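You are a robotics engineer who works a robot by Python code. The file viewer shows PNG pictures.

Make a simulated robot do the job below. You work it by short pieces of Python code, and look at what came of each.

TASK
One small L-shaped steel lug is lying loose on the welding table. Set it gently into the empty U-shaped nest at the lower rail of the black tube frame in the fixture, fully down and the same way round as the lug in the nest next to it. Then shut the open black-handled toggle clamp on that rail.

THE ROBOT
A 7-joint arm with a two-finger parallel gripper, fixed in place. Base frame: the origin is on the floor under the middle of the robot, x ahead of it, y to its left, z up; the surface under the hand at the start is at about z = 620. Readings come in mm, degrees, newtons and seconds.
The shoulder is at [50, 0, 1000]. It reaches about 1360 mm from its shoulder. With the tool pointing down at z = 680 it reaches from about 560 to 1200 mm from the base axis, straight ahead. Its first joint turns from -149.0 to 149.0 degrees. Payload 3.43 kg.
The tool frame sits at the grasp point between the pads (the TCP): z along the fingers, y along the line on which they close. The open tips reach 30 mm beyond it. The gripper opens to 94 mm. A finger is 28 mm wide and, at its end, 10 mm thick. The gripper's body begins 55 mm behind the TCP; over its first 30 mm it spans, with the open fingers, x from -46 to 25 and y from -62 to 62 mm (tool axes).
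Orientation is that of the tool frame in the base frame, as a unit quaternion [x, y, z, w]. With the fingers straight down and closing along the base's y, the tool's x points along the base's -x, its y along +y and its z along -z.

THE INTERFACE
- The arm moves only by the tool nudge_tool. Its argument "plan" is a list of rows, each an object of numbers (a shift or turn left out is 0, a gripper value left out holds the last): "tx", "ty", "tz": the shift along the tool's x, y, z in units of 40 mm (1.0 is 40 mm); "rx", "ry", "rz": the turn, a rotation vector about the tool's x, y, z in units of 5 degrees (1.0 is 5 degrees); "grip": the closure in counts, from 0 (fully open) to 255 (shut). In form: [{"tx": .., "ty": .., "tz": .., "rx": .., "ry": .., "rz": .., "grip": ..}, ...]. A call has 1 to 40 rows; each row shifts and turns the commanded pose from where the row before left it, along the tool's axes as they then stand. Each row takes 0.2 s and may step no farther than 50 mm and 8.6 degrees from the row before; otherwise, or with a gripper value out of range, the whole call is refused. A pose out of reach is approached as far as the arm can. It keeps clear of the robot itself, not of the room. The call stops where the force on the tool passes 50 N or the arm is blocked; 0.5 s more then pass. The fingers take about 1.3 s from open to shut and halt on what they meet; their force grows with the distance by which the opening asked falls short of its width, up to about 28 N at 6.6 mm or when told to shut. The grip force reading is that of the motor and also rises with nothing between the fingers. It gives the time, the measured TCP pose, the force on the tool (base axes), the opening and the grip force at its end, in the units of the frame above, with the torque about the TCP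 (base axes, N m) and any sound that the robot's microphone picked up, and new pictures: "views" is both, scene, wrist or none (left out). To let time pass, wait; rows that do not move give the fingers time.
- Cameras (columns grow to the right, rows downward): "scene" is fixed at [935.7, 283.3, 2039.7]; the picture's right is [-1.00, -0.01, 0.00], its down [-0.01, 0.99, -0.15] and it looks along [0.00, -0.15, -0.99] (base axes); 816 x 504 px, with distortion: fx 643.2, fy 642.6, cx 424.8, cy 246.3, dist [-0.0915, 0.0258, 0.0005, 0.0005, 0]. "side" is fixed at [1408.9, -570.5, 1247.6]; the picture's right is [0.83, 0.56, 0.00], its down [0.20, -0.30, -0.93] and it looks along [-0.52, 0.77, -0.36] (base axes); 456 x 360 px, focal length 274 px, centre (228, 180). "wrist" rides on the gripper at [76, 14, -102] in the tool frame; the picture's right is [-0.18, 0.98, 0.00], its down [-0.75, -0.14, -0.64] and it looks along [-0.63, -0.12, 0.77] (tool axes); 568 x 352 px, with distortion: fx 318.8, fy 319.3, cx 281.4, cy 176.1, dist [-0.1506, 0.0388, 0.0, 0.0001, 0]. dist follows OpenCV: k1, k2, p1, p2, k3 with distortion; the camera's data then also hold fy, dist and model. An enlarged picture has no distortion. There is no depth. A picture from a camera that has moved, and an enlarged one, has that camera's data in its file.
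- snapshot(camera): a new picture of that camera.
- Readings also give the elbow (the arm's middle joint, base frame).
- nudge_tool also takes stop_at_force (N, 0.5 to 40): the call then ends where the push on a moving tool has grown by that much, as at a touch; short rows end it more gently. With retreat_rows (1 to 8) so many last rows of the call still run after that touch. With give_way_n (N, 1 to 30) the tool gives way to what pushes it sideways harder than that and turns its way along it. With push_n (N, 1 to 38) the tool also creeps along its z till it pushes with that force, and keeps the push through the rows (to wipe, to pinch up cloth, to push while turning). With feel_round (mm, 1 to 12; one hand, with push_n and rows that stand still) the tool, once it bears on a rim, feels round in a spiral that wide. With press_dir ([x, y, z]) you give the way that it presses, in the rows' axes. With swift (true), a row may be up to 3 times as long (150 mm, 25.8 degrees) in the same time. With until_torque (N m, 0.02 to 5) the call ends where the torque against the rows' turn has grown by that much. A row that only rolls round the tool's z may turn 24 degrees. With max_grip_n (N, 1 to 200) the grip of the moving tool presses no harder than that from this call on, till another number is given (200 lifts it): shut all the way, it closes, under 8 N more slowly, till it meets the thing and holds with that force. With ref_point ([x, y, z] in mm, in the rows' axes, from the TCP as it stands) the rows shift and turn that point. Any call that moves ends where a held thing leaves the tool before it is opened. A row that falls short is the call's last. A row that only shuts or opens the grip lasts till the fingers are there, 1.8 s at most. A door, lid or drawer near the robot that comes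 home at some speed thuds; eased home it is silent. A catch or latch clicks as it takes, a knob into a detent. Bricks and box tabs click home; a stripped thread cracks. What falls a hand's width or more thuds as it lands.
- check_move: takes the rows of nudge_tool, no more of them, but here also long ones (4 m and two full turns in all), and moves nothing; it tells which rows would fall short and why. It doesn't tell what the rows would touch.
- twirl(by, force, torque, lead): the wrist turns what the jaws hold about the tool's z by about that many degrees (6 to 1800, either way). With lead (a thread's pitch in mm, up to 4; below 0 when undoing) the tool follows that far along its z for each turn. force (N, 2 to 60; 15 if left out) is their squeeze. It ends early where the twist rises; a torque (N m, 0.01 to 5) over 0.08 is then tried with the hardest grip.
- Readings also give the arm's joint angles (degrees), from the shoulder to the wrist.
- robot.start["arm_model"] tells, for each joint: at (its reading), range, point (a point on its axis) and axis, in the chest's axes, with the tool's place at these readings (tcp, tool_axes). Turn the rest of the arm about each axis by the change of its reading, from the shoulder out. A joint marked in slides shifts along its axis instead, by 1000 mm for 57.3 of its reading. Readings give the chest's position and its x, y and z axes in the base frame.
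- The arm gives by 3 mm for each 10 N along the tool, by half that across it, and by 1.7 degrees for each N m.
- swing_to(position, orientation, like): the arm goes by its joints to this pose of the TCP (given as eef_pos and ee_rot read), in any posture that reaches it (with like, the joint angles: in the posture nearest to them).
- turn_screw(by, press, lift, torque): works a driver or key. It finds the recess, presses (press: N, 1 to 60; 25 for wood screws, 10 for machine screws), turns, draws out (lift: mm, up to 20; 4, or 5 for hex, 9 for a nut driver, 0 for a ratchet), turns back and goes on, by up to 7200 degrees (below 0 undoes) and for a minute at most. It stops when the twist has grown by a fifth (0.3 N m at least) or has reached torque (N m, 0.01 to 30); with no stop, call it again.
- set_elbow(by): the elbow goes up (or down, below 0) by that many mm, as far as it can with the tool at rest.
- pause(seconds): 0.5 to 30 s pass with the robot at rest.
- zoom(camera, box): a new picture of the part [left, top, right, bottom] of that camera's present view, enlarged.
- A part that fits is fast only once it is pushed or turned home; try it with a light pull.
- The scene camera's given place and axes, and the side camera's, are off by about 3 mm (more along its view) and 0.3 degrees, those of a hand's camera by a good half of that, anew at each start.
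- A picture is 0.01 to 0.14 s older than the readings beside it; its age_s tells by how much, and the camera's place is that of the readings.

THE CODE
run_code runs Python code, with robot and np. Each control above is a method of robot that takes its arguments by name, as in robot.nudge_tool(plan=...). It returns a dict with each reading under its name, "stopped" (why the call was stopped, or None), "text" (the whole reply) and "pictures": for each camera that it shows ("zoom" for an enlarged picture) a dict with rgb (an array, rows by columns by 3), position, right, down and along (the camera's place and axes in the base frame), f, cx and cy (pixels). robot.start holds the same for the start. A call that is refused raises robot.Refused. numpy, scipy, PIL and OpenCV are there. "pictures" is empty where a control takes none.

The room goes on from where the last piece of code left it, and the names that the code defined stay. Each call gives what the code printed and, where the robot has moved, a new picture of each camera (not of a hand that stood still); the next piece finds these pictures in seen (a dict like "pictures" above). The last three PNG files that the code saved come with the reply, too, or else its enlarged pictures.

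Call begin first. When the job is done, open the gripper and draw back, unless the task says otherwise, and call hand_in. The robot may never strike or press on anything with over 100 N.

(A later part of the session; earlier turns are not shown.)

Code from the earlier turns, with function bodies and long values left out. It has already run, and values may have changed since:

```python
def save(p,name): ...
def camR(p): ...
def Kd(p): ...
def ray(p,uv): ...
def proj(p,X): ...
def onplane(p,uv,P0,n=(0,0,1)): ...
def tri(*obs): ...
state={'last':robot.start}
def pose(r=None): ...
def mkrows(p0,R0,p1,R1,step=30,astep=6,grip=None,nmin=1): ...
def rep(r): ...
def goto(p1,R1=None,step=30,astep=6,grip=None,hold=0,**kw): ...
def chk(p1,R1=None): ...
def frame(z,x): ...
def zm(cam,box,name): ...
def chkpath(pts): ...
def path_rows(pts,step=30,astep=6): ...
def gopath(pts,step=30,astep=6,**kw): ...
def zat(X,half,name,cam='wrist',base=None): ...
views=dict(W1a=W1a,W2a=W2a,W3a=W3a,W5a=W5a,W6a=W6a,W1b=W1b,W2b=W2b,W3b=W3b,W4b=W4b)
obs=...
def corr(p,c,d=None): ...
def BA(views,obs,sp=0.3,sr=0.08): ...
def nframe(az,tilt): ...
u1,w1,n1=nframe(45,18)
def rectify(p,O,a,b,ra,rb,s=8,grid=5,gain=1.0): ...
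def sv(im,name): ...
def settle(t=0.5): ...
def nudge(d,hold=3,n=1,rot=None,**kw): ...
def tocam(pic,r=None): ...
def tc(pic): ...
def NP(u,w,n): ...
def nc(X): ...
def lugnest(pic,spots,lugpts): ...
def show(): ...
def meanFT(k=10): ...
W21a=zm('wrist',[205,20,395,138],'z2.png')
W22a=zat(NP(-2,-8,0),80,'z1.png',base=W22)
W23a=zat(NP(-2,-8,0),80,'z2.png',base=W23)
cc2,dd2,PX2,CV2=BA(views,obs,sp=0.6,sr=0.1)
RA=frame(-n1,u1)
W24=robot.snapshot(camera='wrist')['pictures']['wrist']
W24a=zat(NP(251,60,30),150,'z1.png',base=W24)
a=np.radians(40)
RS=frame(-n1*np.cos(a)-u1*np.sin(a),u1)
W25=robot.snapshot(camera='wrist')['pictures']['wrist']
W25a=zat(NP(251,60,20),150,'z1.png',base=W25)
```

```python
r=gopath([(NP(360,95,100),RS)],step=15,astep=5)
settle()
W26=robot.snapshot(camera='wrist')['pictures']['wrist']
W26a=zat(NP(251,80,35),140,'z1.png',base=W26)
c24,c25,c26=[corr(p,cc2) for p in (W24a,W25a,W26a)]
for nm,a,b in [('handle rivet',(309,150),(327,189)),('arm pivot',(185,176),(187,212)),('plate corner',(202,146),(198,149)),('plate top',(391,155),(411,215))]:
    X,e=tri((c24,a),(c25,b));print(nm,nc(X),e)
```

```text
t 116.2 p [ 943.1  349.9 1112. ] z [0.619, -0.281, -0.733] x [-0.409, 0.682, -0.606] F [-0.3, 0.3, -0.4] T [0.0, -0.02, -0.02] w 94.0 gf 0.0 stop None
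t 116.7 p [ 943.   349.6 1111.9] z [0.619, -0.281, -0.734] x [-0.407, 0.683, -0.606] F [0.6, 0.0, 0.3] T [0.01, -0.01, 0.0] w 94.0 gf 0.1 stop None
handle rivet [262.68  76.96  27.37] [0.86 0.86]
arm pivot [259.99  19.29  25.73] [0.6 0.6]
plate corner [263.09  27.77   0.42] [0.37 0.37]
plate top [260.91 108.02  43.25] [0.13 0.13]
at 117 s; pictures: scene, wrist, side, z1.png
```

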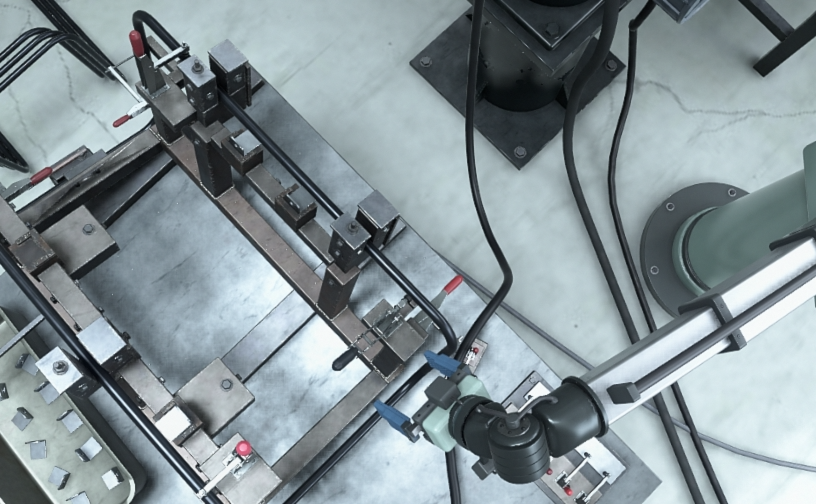

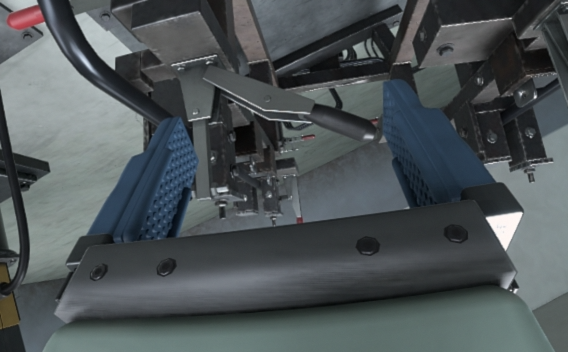

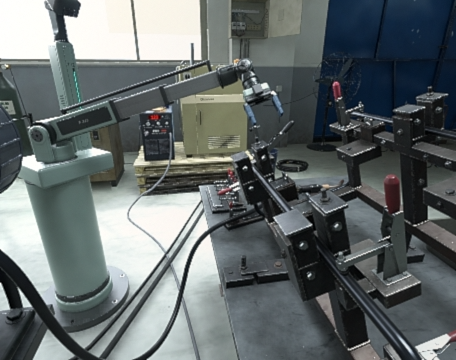

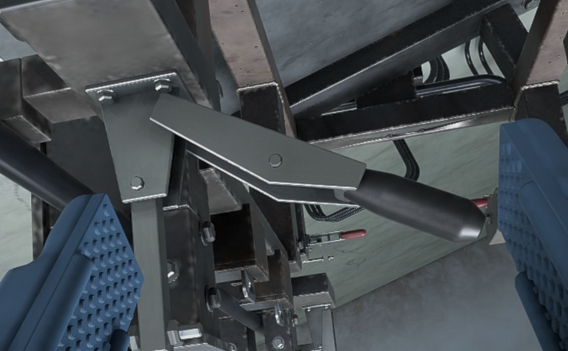

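```python
cW26=corr(W26,cc2);cW25=corr(W25,cc2)
sv(rectify(c26,NP(262,0,0),w1,-n1,(-20,180),(-110,30),s=5,grid=10,gain=1.3),'r1.png')
sv(rectify(cW25,NP(252,0,0),w1,-n1,(-70,130),(-130,30),s=5,grid=10,gain=1.3),'r2.png')
for nm,ob in [('tip',((c24,(516,176)),(c26,(487,229)))),('rivet',((c24,(309,150)),(c25,(327,189)),(c26,(276,160)))),('gripbase',((c24,(392,174)),(c26,(360,188)))),('far plate bend',((c24,(306,200)),(c25,(322,226)),(c26,(279,200)))),('near plate bend',((c24,(306,159)),(c25,(322,211)),(c26,(273,183))))]:
    X,e=tri(*ob);print(nm,nc(X),e)
Rz=zm('side',[330,150,456,330],'z3.png')
```

```text
tip [252.89 151.84  64.58] [1.47 1.47]
rivet [262.6   77.04  27.29] [0.93 0.79 0.14]
gripbase [250.92 108.72  40.11] [0.8 0.8]
far plate bend [242.69  73.58  35.67] [1.13 1.   0.29]
near plate bend [262.34  74.3   36.12] [0.85 0.22 0.66]
at 117 s; pictures: r1.png, r2.png, z3.png
```

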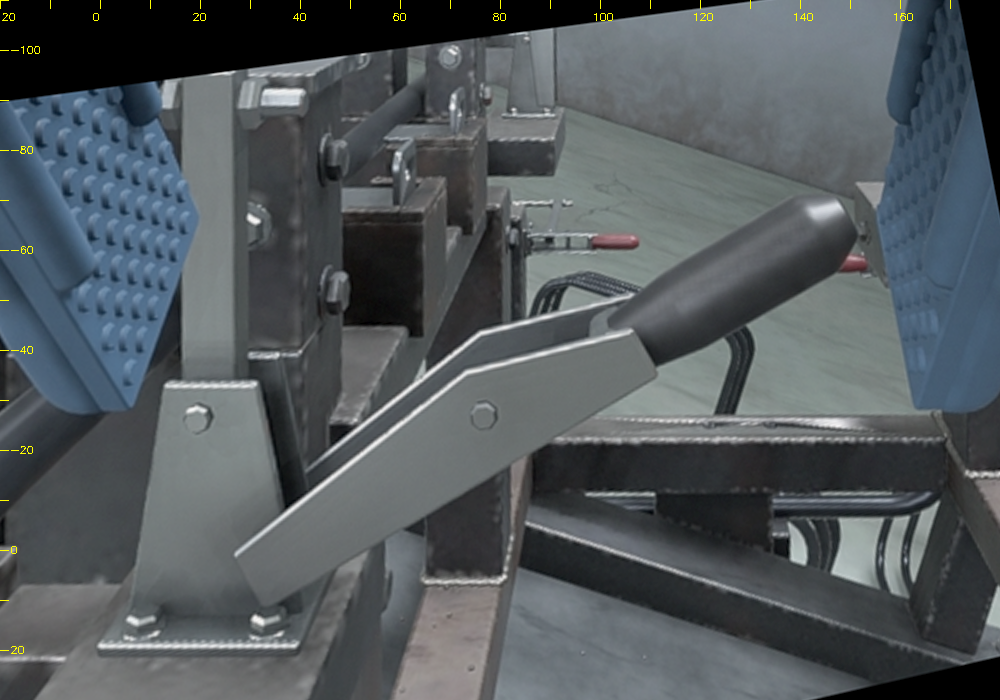

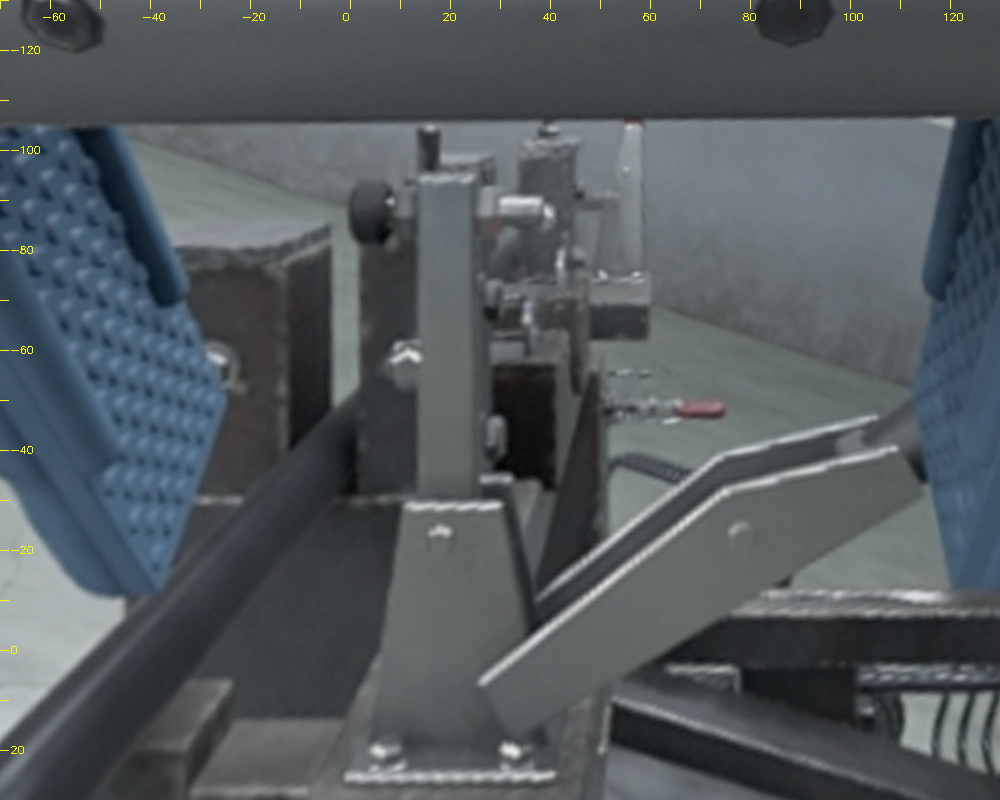

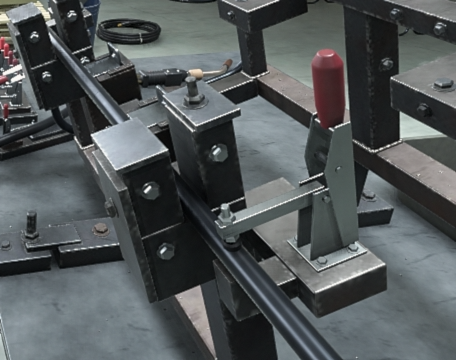

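```python
Pv=NP(252.5,33,-4);beta=np.radians(35)
def hpose(th,rad=115,back=10,Pv_=None):
    Pv_=Pv if Pv_ is None else Pv_
    t=np.radians(th);rr=w1*np.sin(t)+n1*np.cos(t)
    z=-u1*np.cos(beta)-rr*np.sin(beta)
    return Pv_+rad*rr-back*z,frame(z,-rr)
pts=[hpose(60,back=75),hpose(60)]+[hpose(t) for t in range(55,-11,-5)]
rows=path_rows(pts,30,6);print(len(rows),robot.check_move(plan=rows)['text'])
print(nc(pts[0][0]),nc(pose()[0]))
r=gopath([hpose(60,back=75)],step=12,astep=4)
r=rep(robot.nudge_tool(plan=[{'grip':120}]));settle()
print(state['last']['joint angles'])
```

```text
28 every row is in reach
[313.94 169.85  75.01] [358.93  95.13 101.6 ]
t 120.2 p [1032.4  374.8 1107. ] z [0.304, -0.855, -0.42] x [-0.791, 0.018, -0.611] F [0.3, 0.6, 0.6] T [0.02, 0.0, 0.01] w 94.0 gf 0.1 stop None
t 121.8 p [1032.2  374.6 1107.1] z [0.304, -0.855, -0.42] x [-0.791, 0.018, -0.611] F [0.1, -0.3, -0.2] T [0.03, 0.0, -0.02] w 50.1 gf 0.0 stop None
t 122.3 p [1032.2  374.6 1107.1] z [0.304, -0.855, -0.42] x [-0.791, 0.018, -0.611] F [0.0, -0.3, -0.5] T [-0.03, 0.02, 0.03] w 50.1 gf 0.0 stop None
[-30.7, 100.1, 16.7, 17.0, -66.8, -104.2, 37.5]
at 122 s; pictures: scene, wrist, side
```

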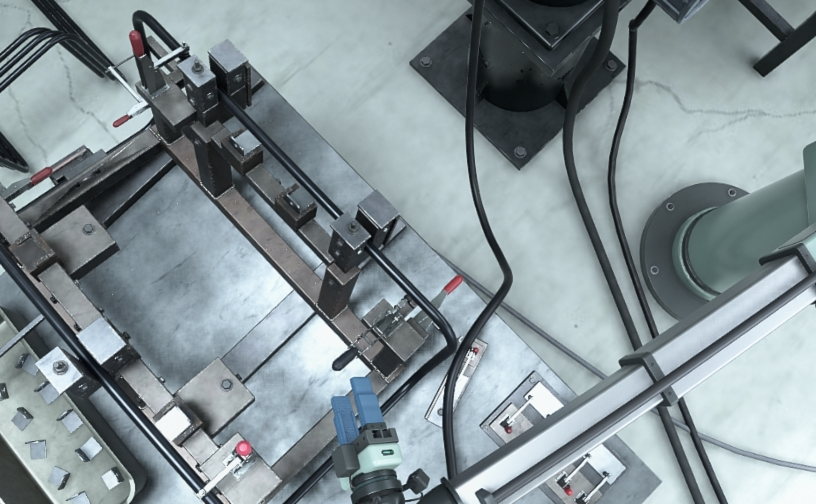

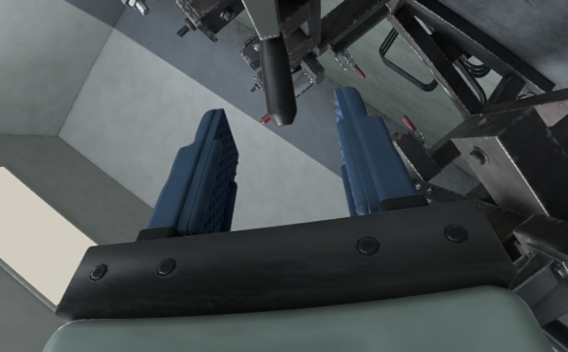

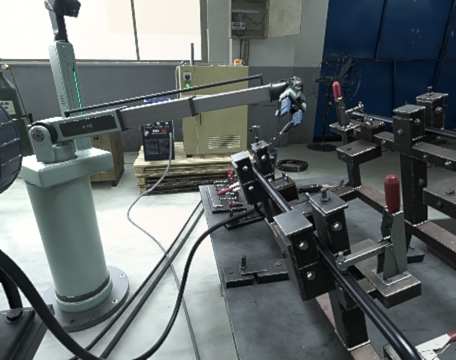

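```python
r=gopath([hpose(60)],step=5,stop_at_force=4);settle()
print(nc(pose()[0]),nc(hpose(60)[0]))
W27=robot.snapshot(camera='wrist')['pictures']['wrist']
Sb=zm('scene',[300,280,450,410],'z2.png')
print(proj(W27,[Pv+k*(w1*.866+n1*.5) for k in (88,115,137)]))
```

```text
t 125.3 p [1050.8  320.4 1083.1] z [0.308, -0.848, -0.43] x [-0.791, 0.023, -0.611] F [0.4, -0.3, 0.4] T [-0.01, -0.05, 0.0] w 50.1 gf 0.2 stop None
t 125.8 p [1050.8  320.5 1083.1] z [0.308, -0.848, -0.43] x [-0.791, 0.023, -0.611] F [-0.1, -0.2, -0.3] T [0.02, 0.03, -0.02] w 50.1 gf 0.0 stop None
[262.12 139.15  57.01] [260.69 137.56  56.37]
[[275.05  85.17]
 [284.87 147.31]
 [292.73 197.45]]
at 126 s; pictures: scene, wrist, side, z2.png
```

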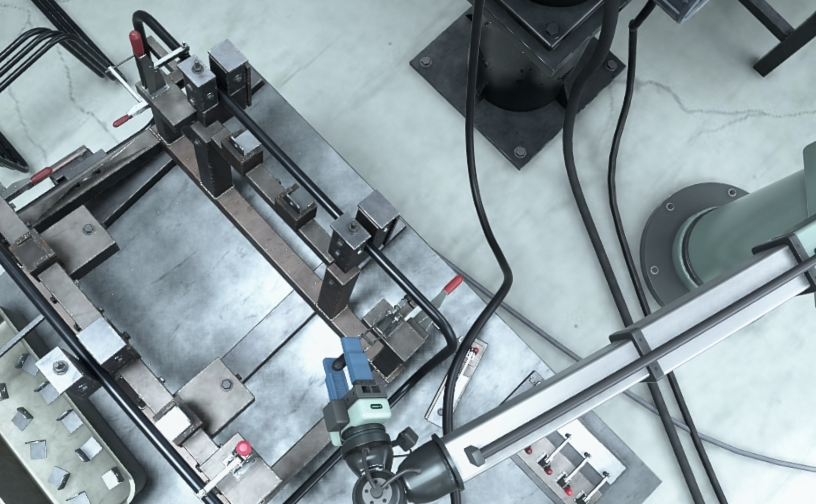

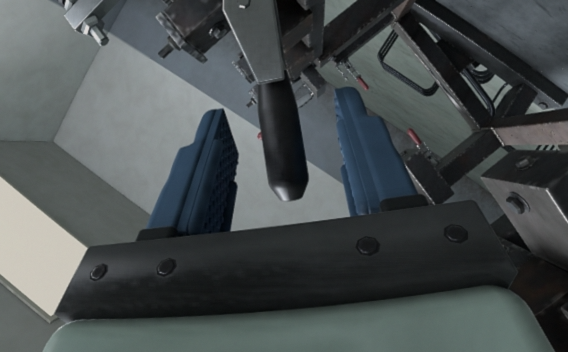

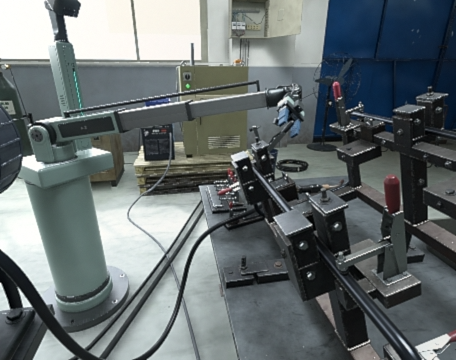

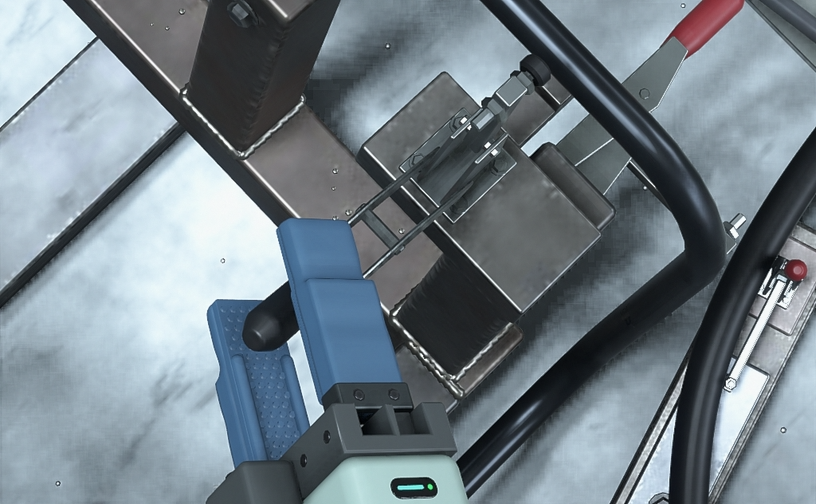

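```python
r=rep(robot.nudge_tool(plan=[{'grip':192}]))
def ftool():
    r=state['last'];p,R=pose();X=p+10*R[:,2]-Pv
    print('    F tool',R.T@np.array(r['contact_force']),'T',R.T@np.array(r['ft_torque']),'angle',np.degrees(np.arctan2(X@w1,X@n1)).round(1),'rad',np.hypot(X@w1,X@n1).round(1),'u',(X@u1).round(1))
def arc(t0,t1,dt=2,hold=3,**kw):
    n=int(np.ceil(abs(t1-t0)/dt));ts=np.linspace(t0,t1,n+1);rows=[]
    for a,b in zip(ts[:-1],ts[1:]): rows+=mkrows(*hpose(a),*hpose(b),50,8)
    r=rep(robot.nudge_tool(plan=rows+[{'tx':0}]*hold,**kw));ftool();return r
r=arc(60,48,stop_at_force=15)
if not r['stopped']: r=arc(48,35,stop_at_force=15)
```

```text
t 126.8 p [1050.8  320.5 1083.1] z [0.308, -0.848, -0.43] x [-0.791, 0.023, -0.611] F [-0.4, 0.7, 0.0] T [0.01, 0.02, -0.02] w 23.1 gf 0.0 stop None
t 128.8 p [1034.9  304.6 1095. ] z [0.375, -0.781, -0.5] x [-0.696, 0.119, -0.708] F [0.6, 0.2, 0.6] T [0.01, 0.0, -0.01] w 23.1 gf 0.7 stop None
    F tool [-0.82  0.19 -0.23] T [0.   0.01 0.01] angle 48.1 rad 113.0 u 1.5
t 131.0 p [1016.   286.4 1108.1] z [0.46, -0.694, -0.553] x [-0.578, 0.238, -0.78] F [-0.3, 0.3, 0.1] T [-0.05, -0.02, -0.03] w 23.0 gf 0.1 stop None
    F tool [ 0.17 -0.03 -0.4 ] T [ 0.05 -0.04  0.01] angle 34.0 rad 114.8 u 2.0
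at 131 s; pictures: scene, wrist, side
```

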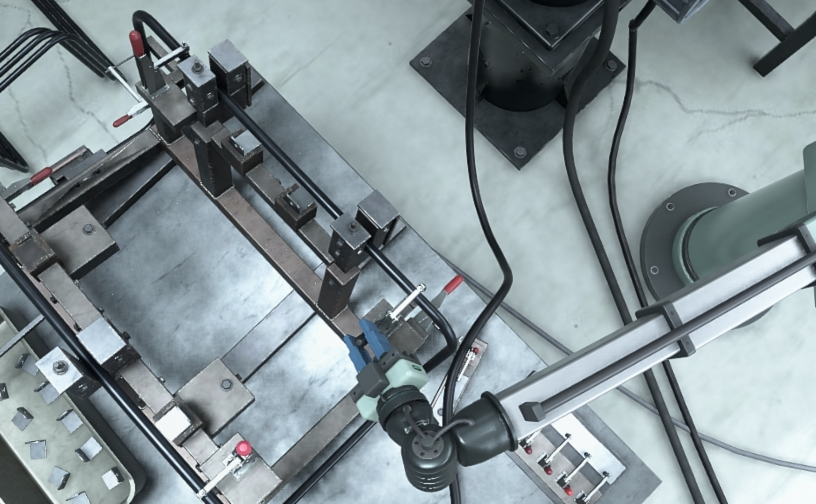

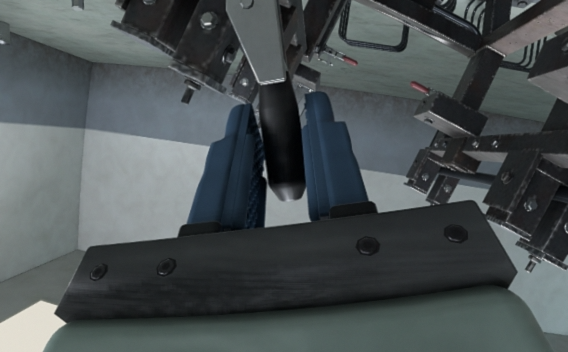

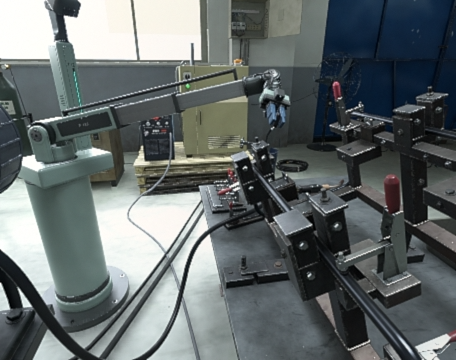

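```python
r=arc(35,22,stop_at_force=12)
if not r['stopped']: r=arc(22,12,dt=1,stop_at_force=12)
Sb=zm('scene',[330,250,480,380],'z1.png')
Db=zm('side',[215,105,315,185],'z2.png')
```

```text
t 133.2 p [ 998.4  268.6 1113.3] z [0.548, -0.605, -0.578] x [-0.45, 0.369, -0.813] F [-0.1, 1.0, 0.7] T [0.02, 0.01, -0.04] w 23.0 gf 0.7 stop None
    F tool [-0.16  0.59 -1.06] T [0.03 0.02 0.03] angle 21.9 rad 115.5 u 1.8
t 136.0 p [ 982.1  253.5 1113.1] z [0.625, -0.531, -0.572] x [-0.345, 0.469, -0.813] F [-0.6, -0.2, 0.6] T [0.0, 0.03, 0.01] w 23.0 gf 0.0 stop None
    F tool [-0.37 -0.5  -0.61] T [ 0.01  0.02 -0.02] angle 11.5 rad 115.9 u 2.7
at 136 s; pictures: scene, wrist, side, z1.png, z2.png
```

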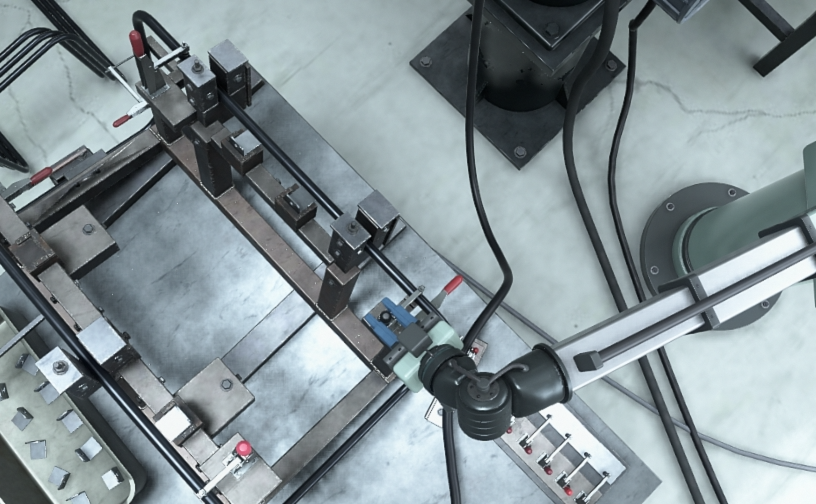

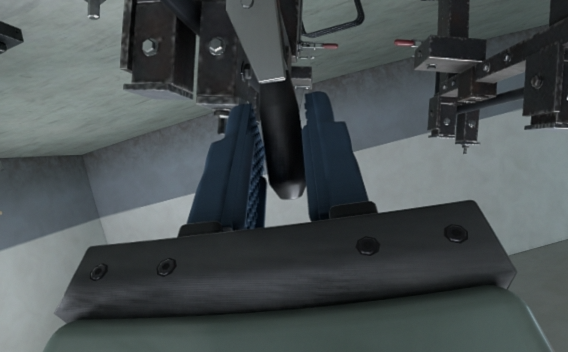

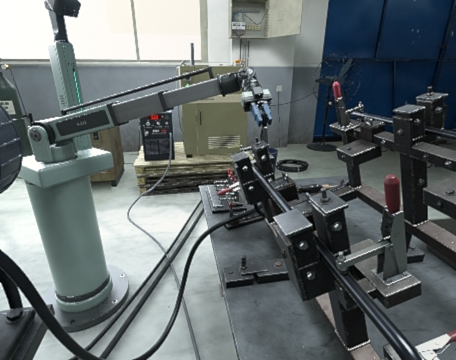

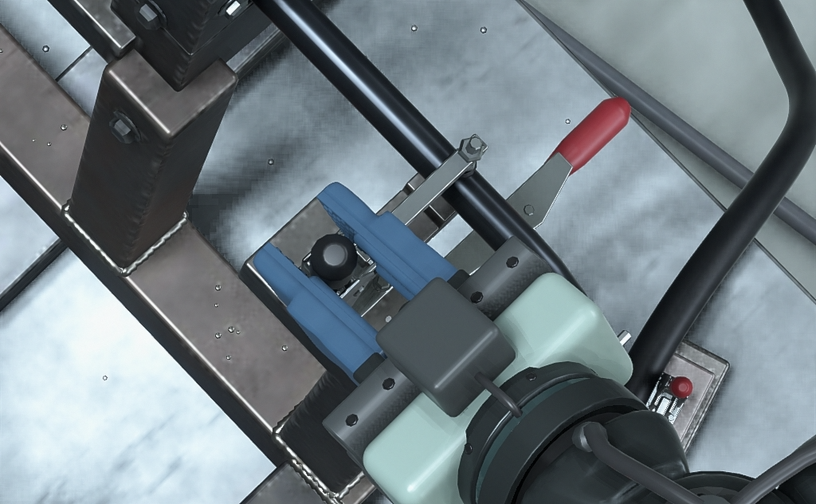

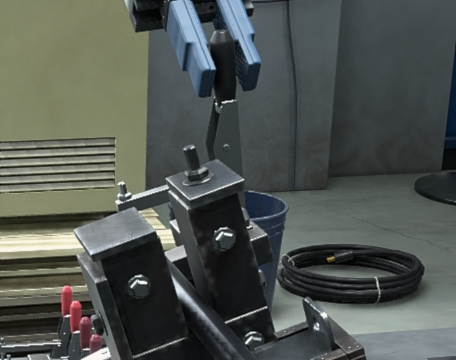

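```python
th=12
while th>-2.5:
    r=arc(th,th-1.5,dt=0.75,hold=4);th-=1.5
    Ft=pose()[1].T@np.array(r['contact_force'])
    print('   cmd',th)
    if np.linalg.norm(Ft)>22 or r['stopped']:break
print(r['text'])
Db=zm('side',[215,105,315,185],'z2.png')
```

```text
t 137.3 p [ 979.8  250.5 1111.5] z [0.634, -0.523, -0.57] x [-0.331, 0.482, -0.811] F [-0.6, 0.1, -0.2] T [0.01, 0.04, 0.01] w 23.0 gf 0.0 stop None
    F tool [ 0.41 -0.38 -0.32] T [ 0.01  0.04 -0.02] angle 9.6 rad 114.8 u 2.1
   cmd 10.5
t 138.6 p [ 977.2  248.4 1110.4] z [0.642, -0.515, -0.568] x [-0.315, 0.499, -0.807] F [-1.9, -1.8, 0.6] T [0.02, 0.02, -0.05] w 23.5 gf 1.3 stop None
    F tool [-0.78 -2.49 -0.63] T [0.04 0.02 0.03] angle 7.9 rad 114.2 u 2.5
   cmd 9.0
t 139.9 p [ 974.8  245.7 1109.9] z [0.65, -0.506, -0.567] x [-0.3, 0.515, -0.803] F [-3.5, -1.7, -0.2] T [0.0, 0.0, -0.05] w 23.5 gf 0.9 stop None
    F tool [ 0.34 -3.66 -1.3 ] T [ 0.04 -0.01  0.03] angle 6.1 rad 114.4 u 2.3
   cmd 7.5
t 141.2 p [ 972.5  243.3 1110. ] z [0.665, -0.488, -0.566] x [-0.291, 0.529, -0.797] F [-3.0, -2.0, -0.3] T [0.0, 0.0, -0.03] w 24.0 gf 2.0 stop None
    F tool [ 0.05 -3.52 -0.85] T [ 0.02 -0.01  0.02] angle 4.6 rad 115.2 u 2.3
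   cmd 6.0
t 142.5 p [ 969.9  240.4 1109.2] z [0.674, -0.481, -0.561] x [-0.271, 0.545, -0.793] F [-3.2, -1.9, -0.4] T [0.03, -0.03, -0.04] w 24.0 gf 2.2 stop None
    F tool [ 0.15 -3.6  -1.02] T [ 0.01 -0.01  0.06] angle 2.7 rad 115.4 u 2.0
   cmd 4.5
t 143.8 p [ 968.8  239.5 1109.3] z [0.681, -0.475, -0.558] x [-0.258, 0.557, -0.789] F [-0.7, -1.2, 0.3] T [-0.04, 0.01, -0.01] w 23.2 gf 0.5 stop None
    F tool [-0.72 -1.22 -0.07] T [ 0.02 -0.02 -0.03] angle 2.1 rad 115.9 u 2.2
   cmd 3.0
t 145.1 p [ 968.   238.5 1107.7] z [0.696, -0.461, -0.55] x [-0.242, 0.57, -0.785] F [0.4, 0.3, 1.1] T [0.0, -0.01, 0.05] w 22.9 gf 0.0 stop None
  !! heard: click
    F tool [-0.79  0.79 -0.46] T [-0.04  0.01 -0.02] angle 1.4 rad 114.7 u 2.0
   cmd 1.5
t 146.4 p [ 966.1  237.1 1108. ] z [0.709, -0.449, -0.544] x [-0.231, 0.581, -0.78] F [2.8, 2.3, 2.7] T [-0.04, 0.0, 0.05] w 23.8 gf 2.0 stop None
    F tool [-1.42  4.26 -0.52] T [-0.03 -0.01 -0.06] angle 0.4 rad 115.7 u 2.4
   cmd 0.0
t 147.7 p [ 965.4  236.6 1107.2] z [0.716, -0.436, -0.544] x [-0.22, 0.599, -0.77] F [5.9, 6.0, 4.3] T [-0.06, 0.06, 0.12] w 24.9 gf 5.7 stop None
    F tool [-1.01  9.37 -0.73] T [-0.04  0.04 -0.13] angle -0.0 rad 115.1 u 2.5
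   cmd -1.5
t 149.2 p [ 965.1  234.3 1107.7] z [0.736, -0.422, -0.529] x [-0.204, 0.607, -0.768] F [11.0, 10.5, 8.2] T [-0.13, 0.04, 0.14] w 26.1 gf 7.6 stop None
    F tool [-2.17 17.13 -0.68] T [-0.06 -0.01 -0.19] angle -0.7 rad 116.3 u 1.1
   cmd -3.0
time: 149.2
eef_pos: [965.1, 234.3, 1107.7]
ee_rot: [0.404, 0.776, -0.02, 0.485]
contact_force: [11.0, 10.5, 8.2]
mean force: [11.18, 10.71, 7.55]
ft_torque: [-0.13, 0.04, 0.14]
gripper_width: 26.1
gripper_force: 7.6
joint angles: [-22.6, 104.4, 10.2, 10.4, -46.4, -68.4, 81.0]
elbow: [726.7, 280.4, 1191.6]
joints allow a turn about the tool's z of: [90.0, -250.0]
chest position: [0.8, 0.8, 1000.0]
chest axes: [[1.0, 0.0, -0.0001], [0.0, 1.0, -0.0003], [0.0001, 0.0003, 1.0]]
at 149 s; pictures: scene, wrist, side, z2.png
```

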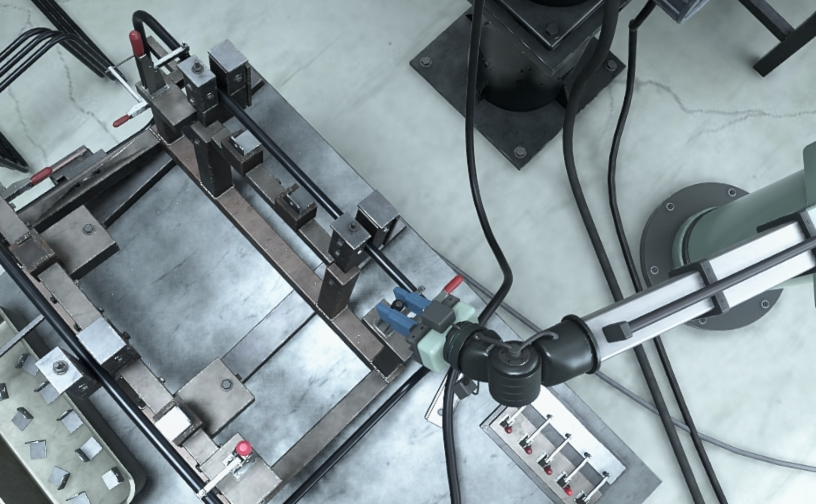

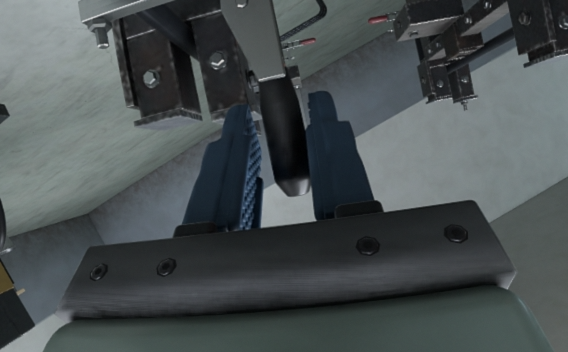

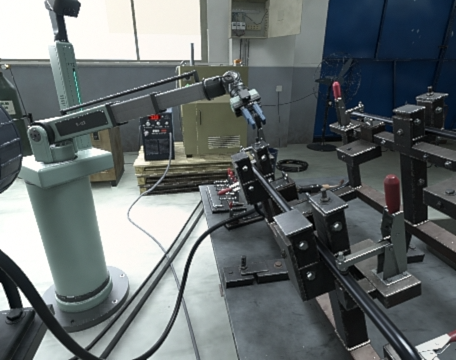

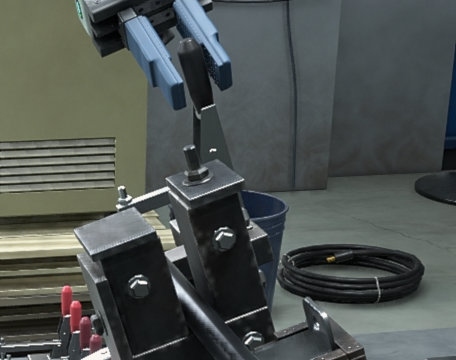

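```python
r=arc(-3,1,dt=1,hold=2)
r=rep(robot.nudge_tool(plan=[{'grip':100}]));ftool()
p,R=pose()
r=gopath([(p-80*R[:,2],R)],step=8,stop_at_force=5)
r=rep(robot.nudge_tool(plan=[{'grip':0}]))
r=gopath([(NP(360,15,150),RS),(NP(360,15,100),RS)],step=12,astep=4)
settle()
W28=robot.snapshot(camera='wrist')['pictures']['wrist']
sv(rectify(corr(W28,cc2),NP(252.5,0,0),w1,-n1,(-90,110),(-130,30),s=5,grid=10,gain=1.3),'r1.png')
W28a=zat(NP(252,-10,20),110,'z1.png',base=W28)
Sb=zm('scene',[330,250,480,380],'z2.png')
```

```text
t 151.1 p [ 967.9  237.3 1107.9] z [0.704, -0.452, -0.548] x [-0.241, 0.574, -0.783] F [0.9, 1.0, 0.3] T [0.01, 0.02, 0.0] w 22.9 gf 0.2 stop None
    F tool [0.12 1.37 0.02] T [ 0.01  0.02 -0.  ] angle 1.1 rad 115.2 u 1.2
t 152.3 p [ 967.9  237.2 1108. ] z [0.704, -0.452, -0.548] x [-0.241, 0.574, -0.783] F [0.3, -0.1, 0.8] T [-0.02, 0.0, 0.02] w 57.1 gf 0.1 stop None
    F tool [-0.76  0.37 -0.18] T [-0.01 -0.01 -0.03] angle 1.0 rad 115.3 u 1.2
t 155.9 p [ 908.9  272.1 1152.3] z [0.704, -0.452, -0.548] x [-0.241, 0.574, -0.783] F [0.2, -0.4, 0.2] T [0.01, 0.0, -0.01] w 57.1 gf 0.0 stop None
t 157.1 p [ 909.1  272.3 1152.2] z [0.699, -0.458, -0.549] x [-0.236, 0.577, -0.782] F [-0.1, 0.2, 0.6] T [-0.04, 0.05, 0.03] w 93.9 gf 0.1 stop None
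t 159.5 p [ 890.1  296.6 1085.4] z [0.622, -0.283, -0.73] x [-0.405, 0.682, -0.609] F [-0.7, -0.8, -0.5] T [-0.01, 0.01, 0.02] w 93.9 gf 0.1 stop None
t 160.0 p [ 889.9  296.7 1085.7] z [0.622, -0.283, -0.73] x [-0.405, 0.682, -0.609] F [0.0, 0.1, -0.9] T [0.0, 0.06, 0.02] w 93.9 gf 0.0 stop None
at 160 s; pictures: scene, wrist, side, r1.png, z1.png, z2.png
```

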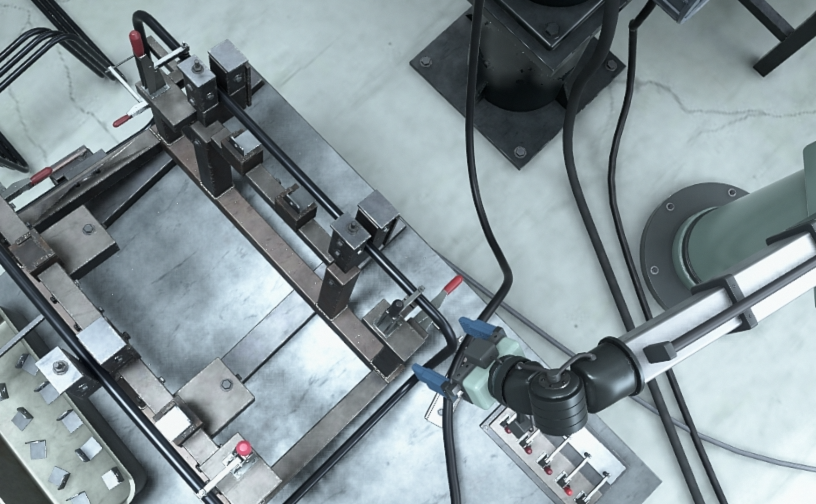

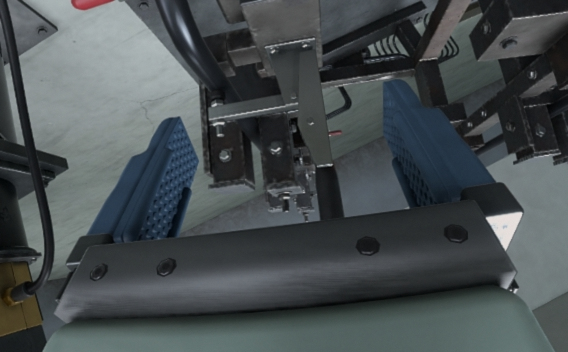

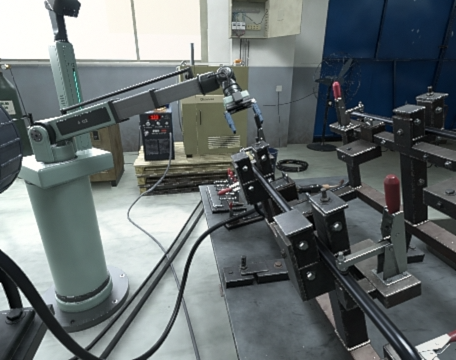

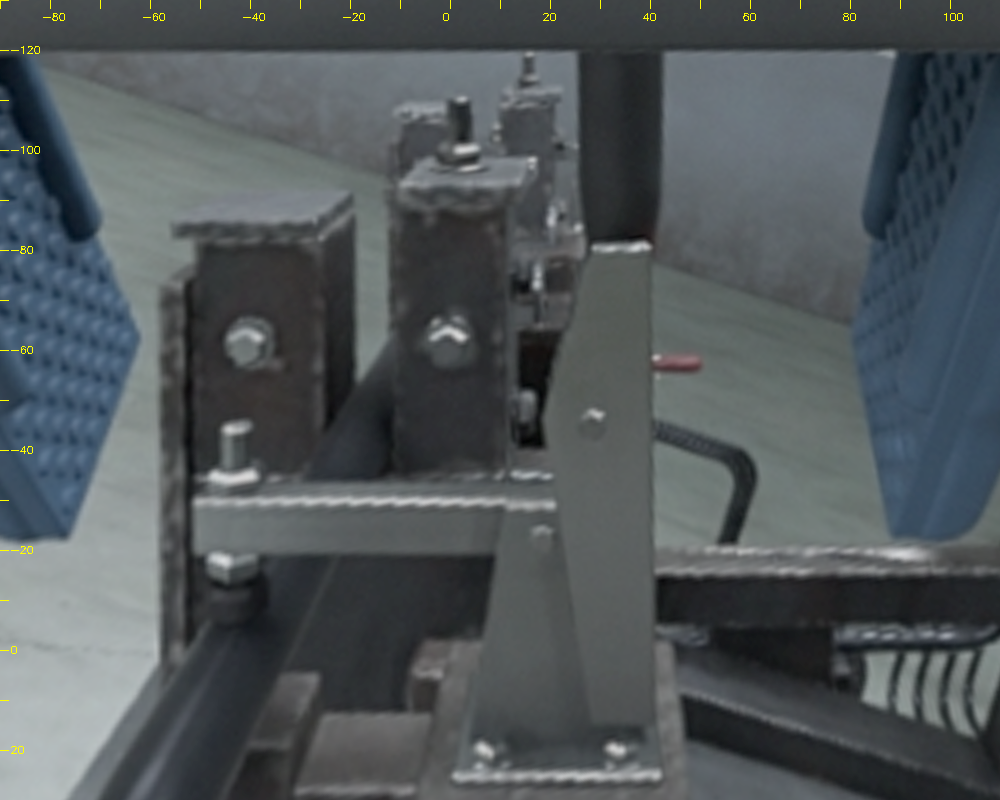

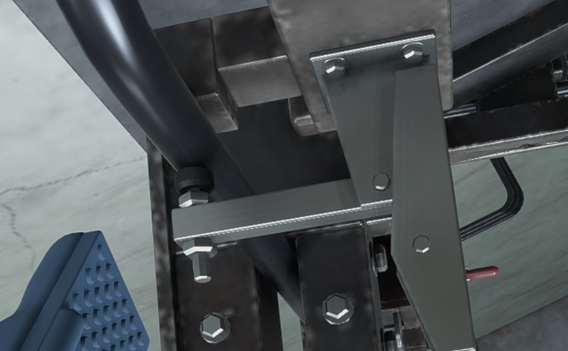

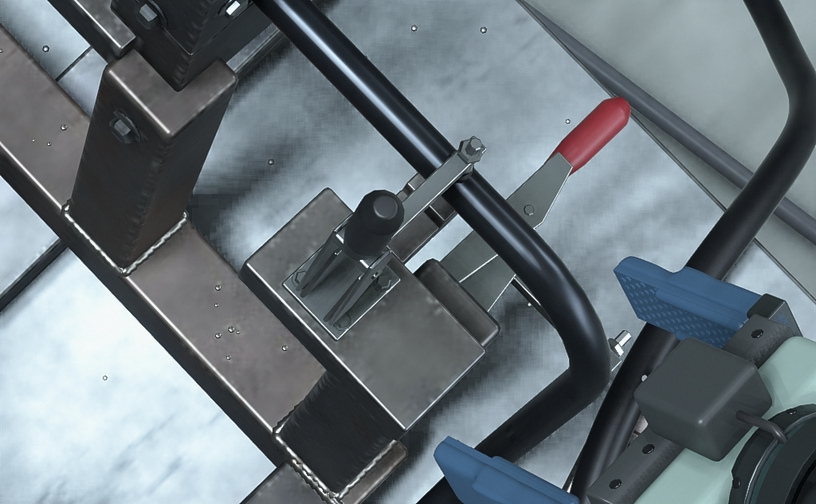

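```python
p,R=pose()
r=gopath([(p+np.array([-90,90,50]),R)],step=20)
settle(2)
Sf=zm('scene',[210,120,350,230],'z1.png')
Df=zm('side',[215,105,325,195],'z2.png')
```

```text
t 161.8 p [ 799.5  388.3 1137.5] z [0.622, -0.283, -0.73] x [-0.405, 0.682, -0.609] F [0.4, 0.1, -0.1] T [-0.02, -0.02, 0.01] w 93.9 gf 0.0 stop None
t 163.8 p [ 799.8  388.2 1137.3] z [0.622, -0.283, -0.73] x [-0.405, 0.682, -0.609] F [0.6, -0.2, -0.3] T [-0.03, -0.04, 0.02] w 93.9 gf 0.0 stop None
at 164 s; pictures: scene, wrist, side, z1.png, z2.png
```

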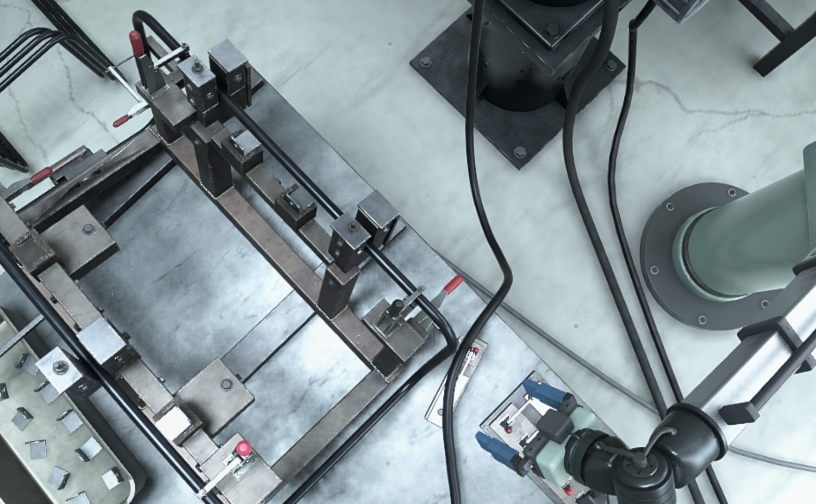

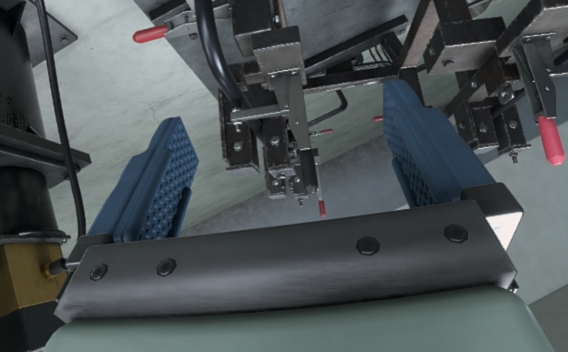

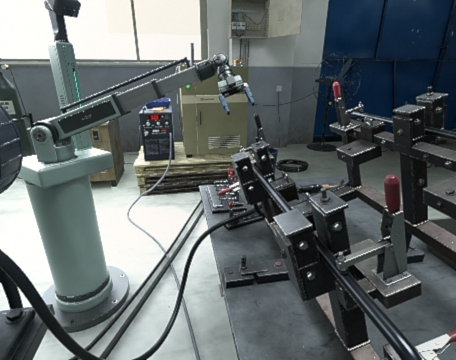

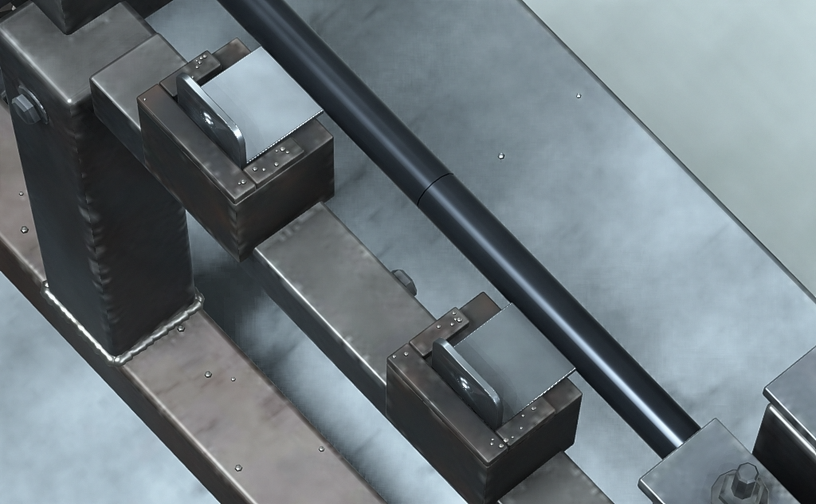

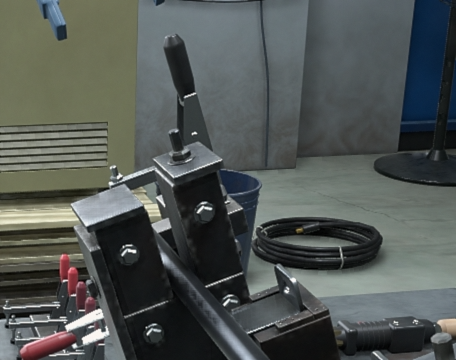

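Request:
hand_in()

```text
Handed in.
```

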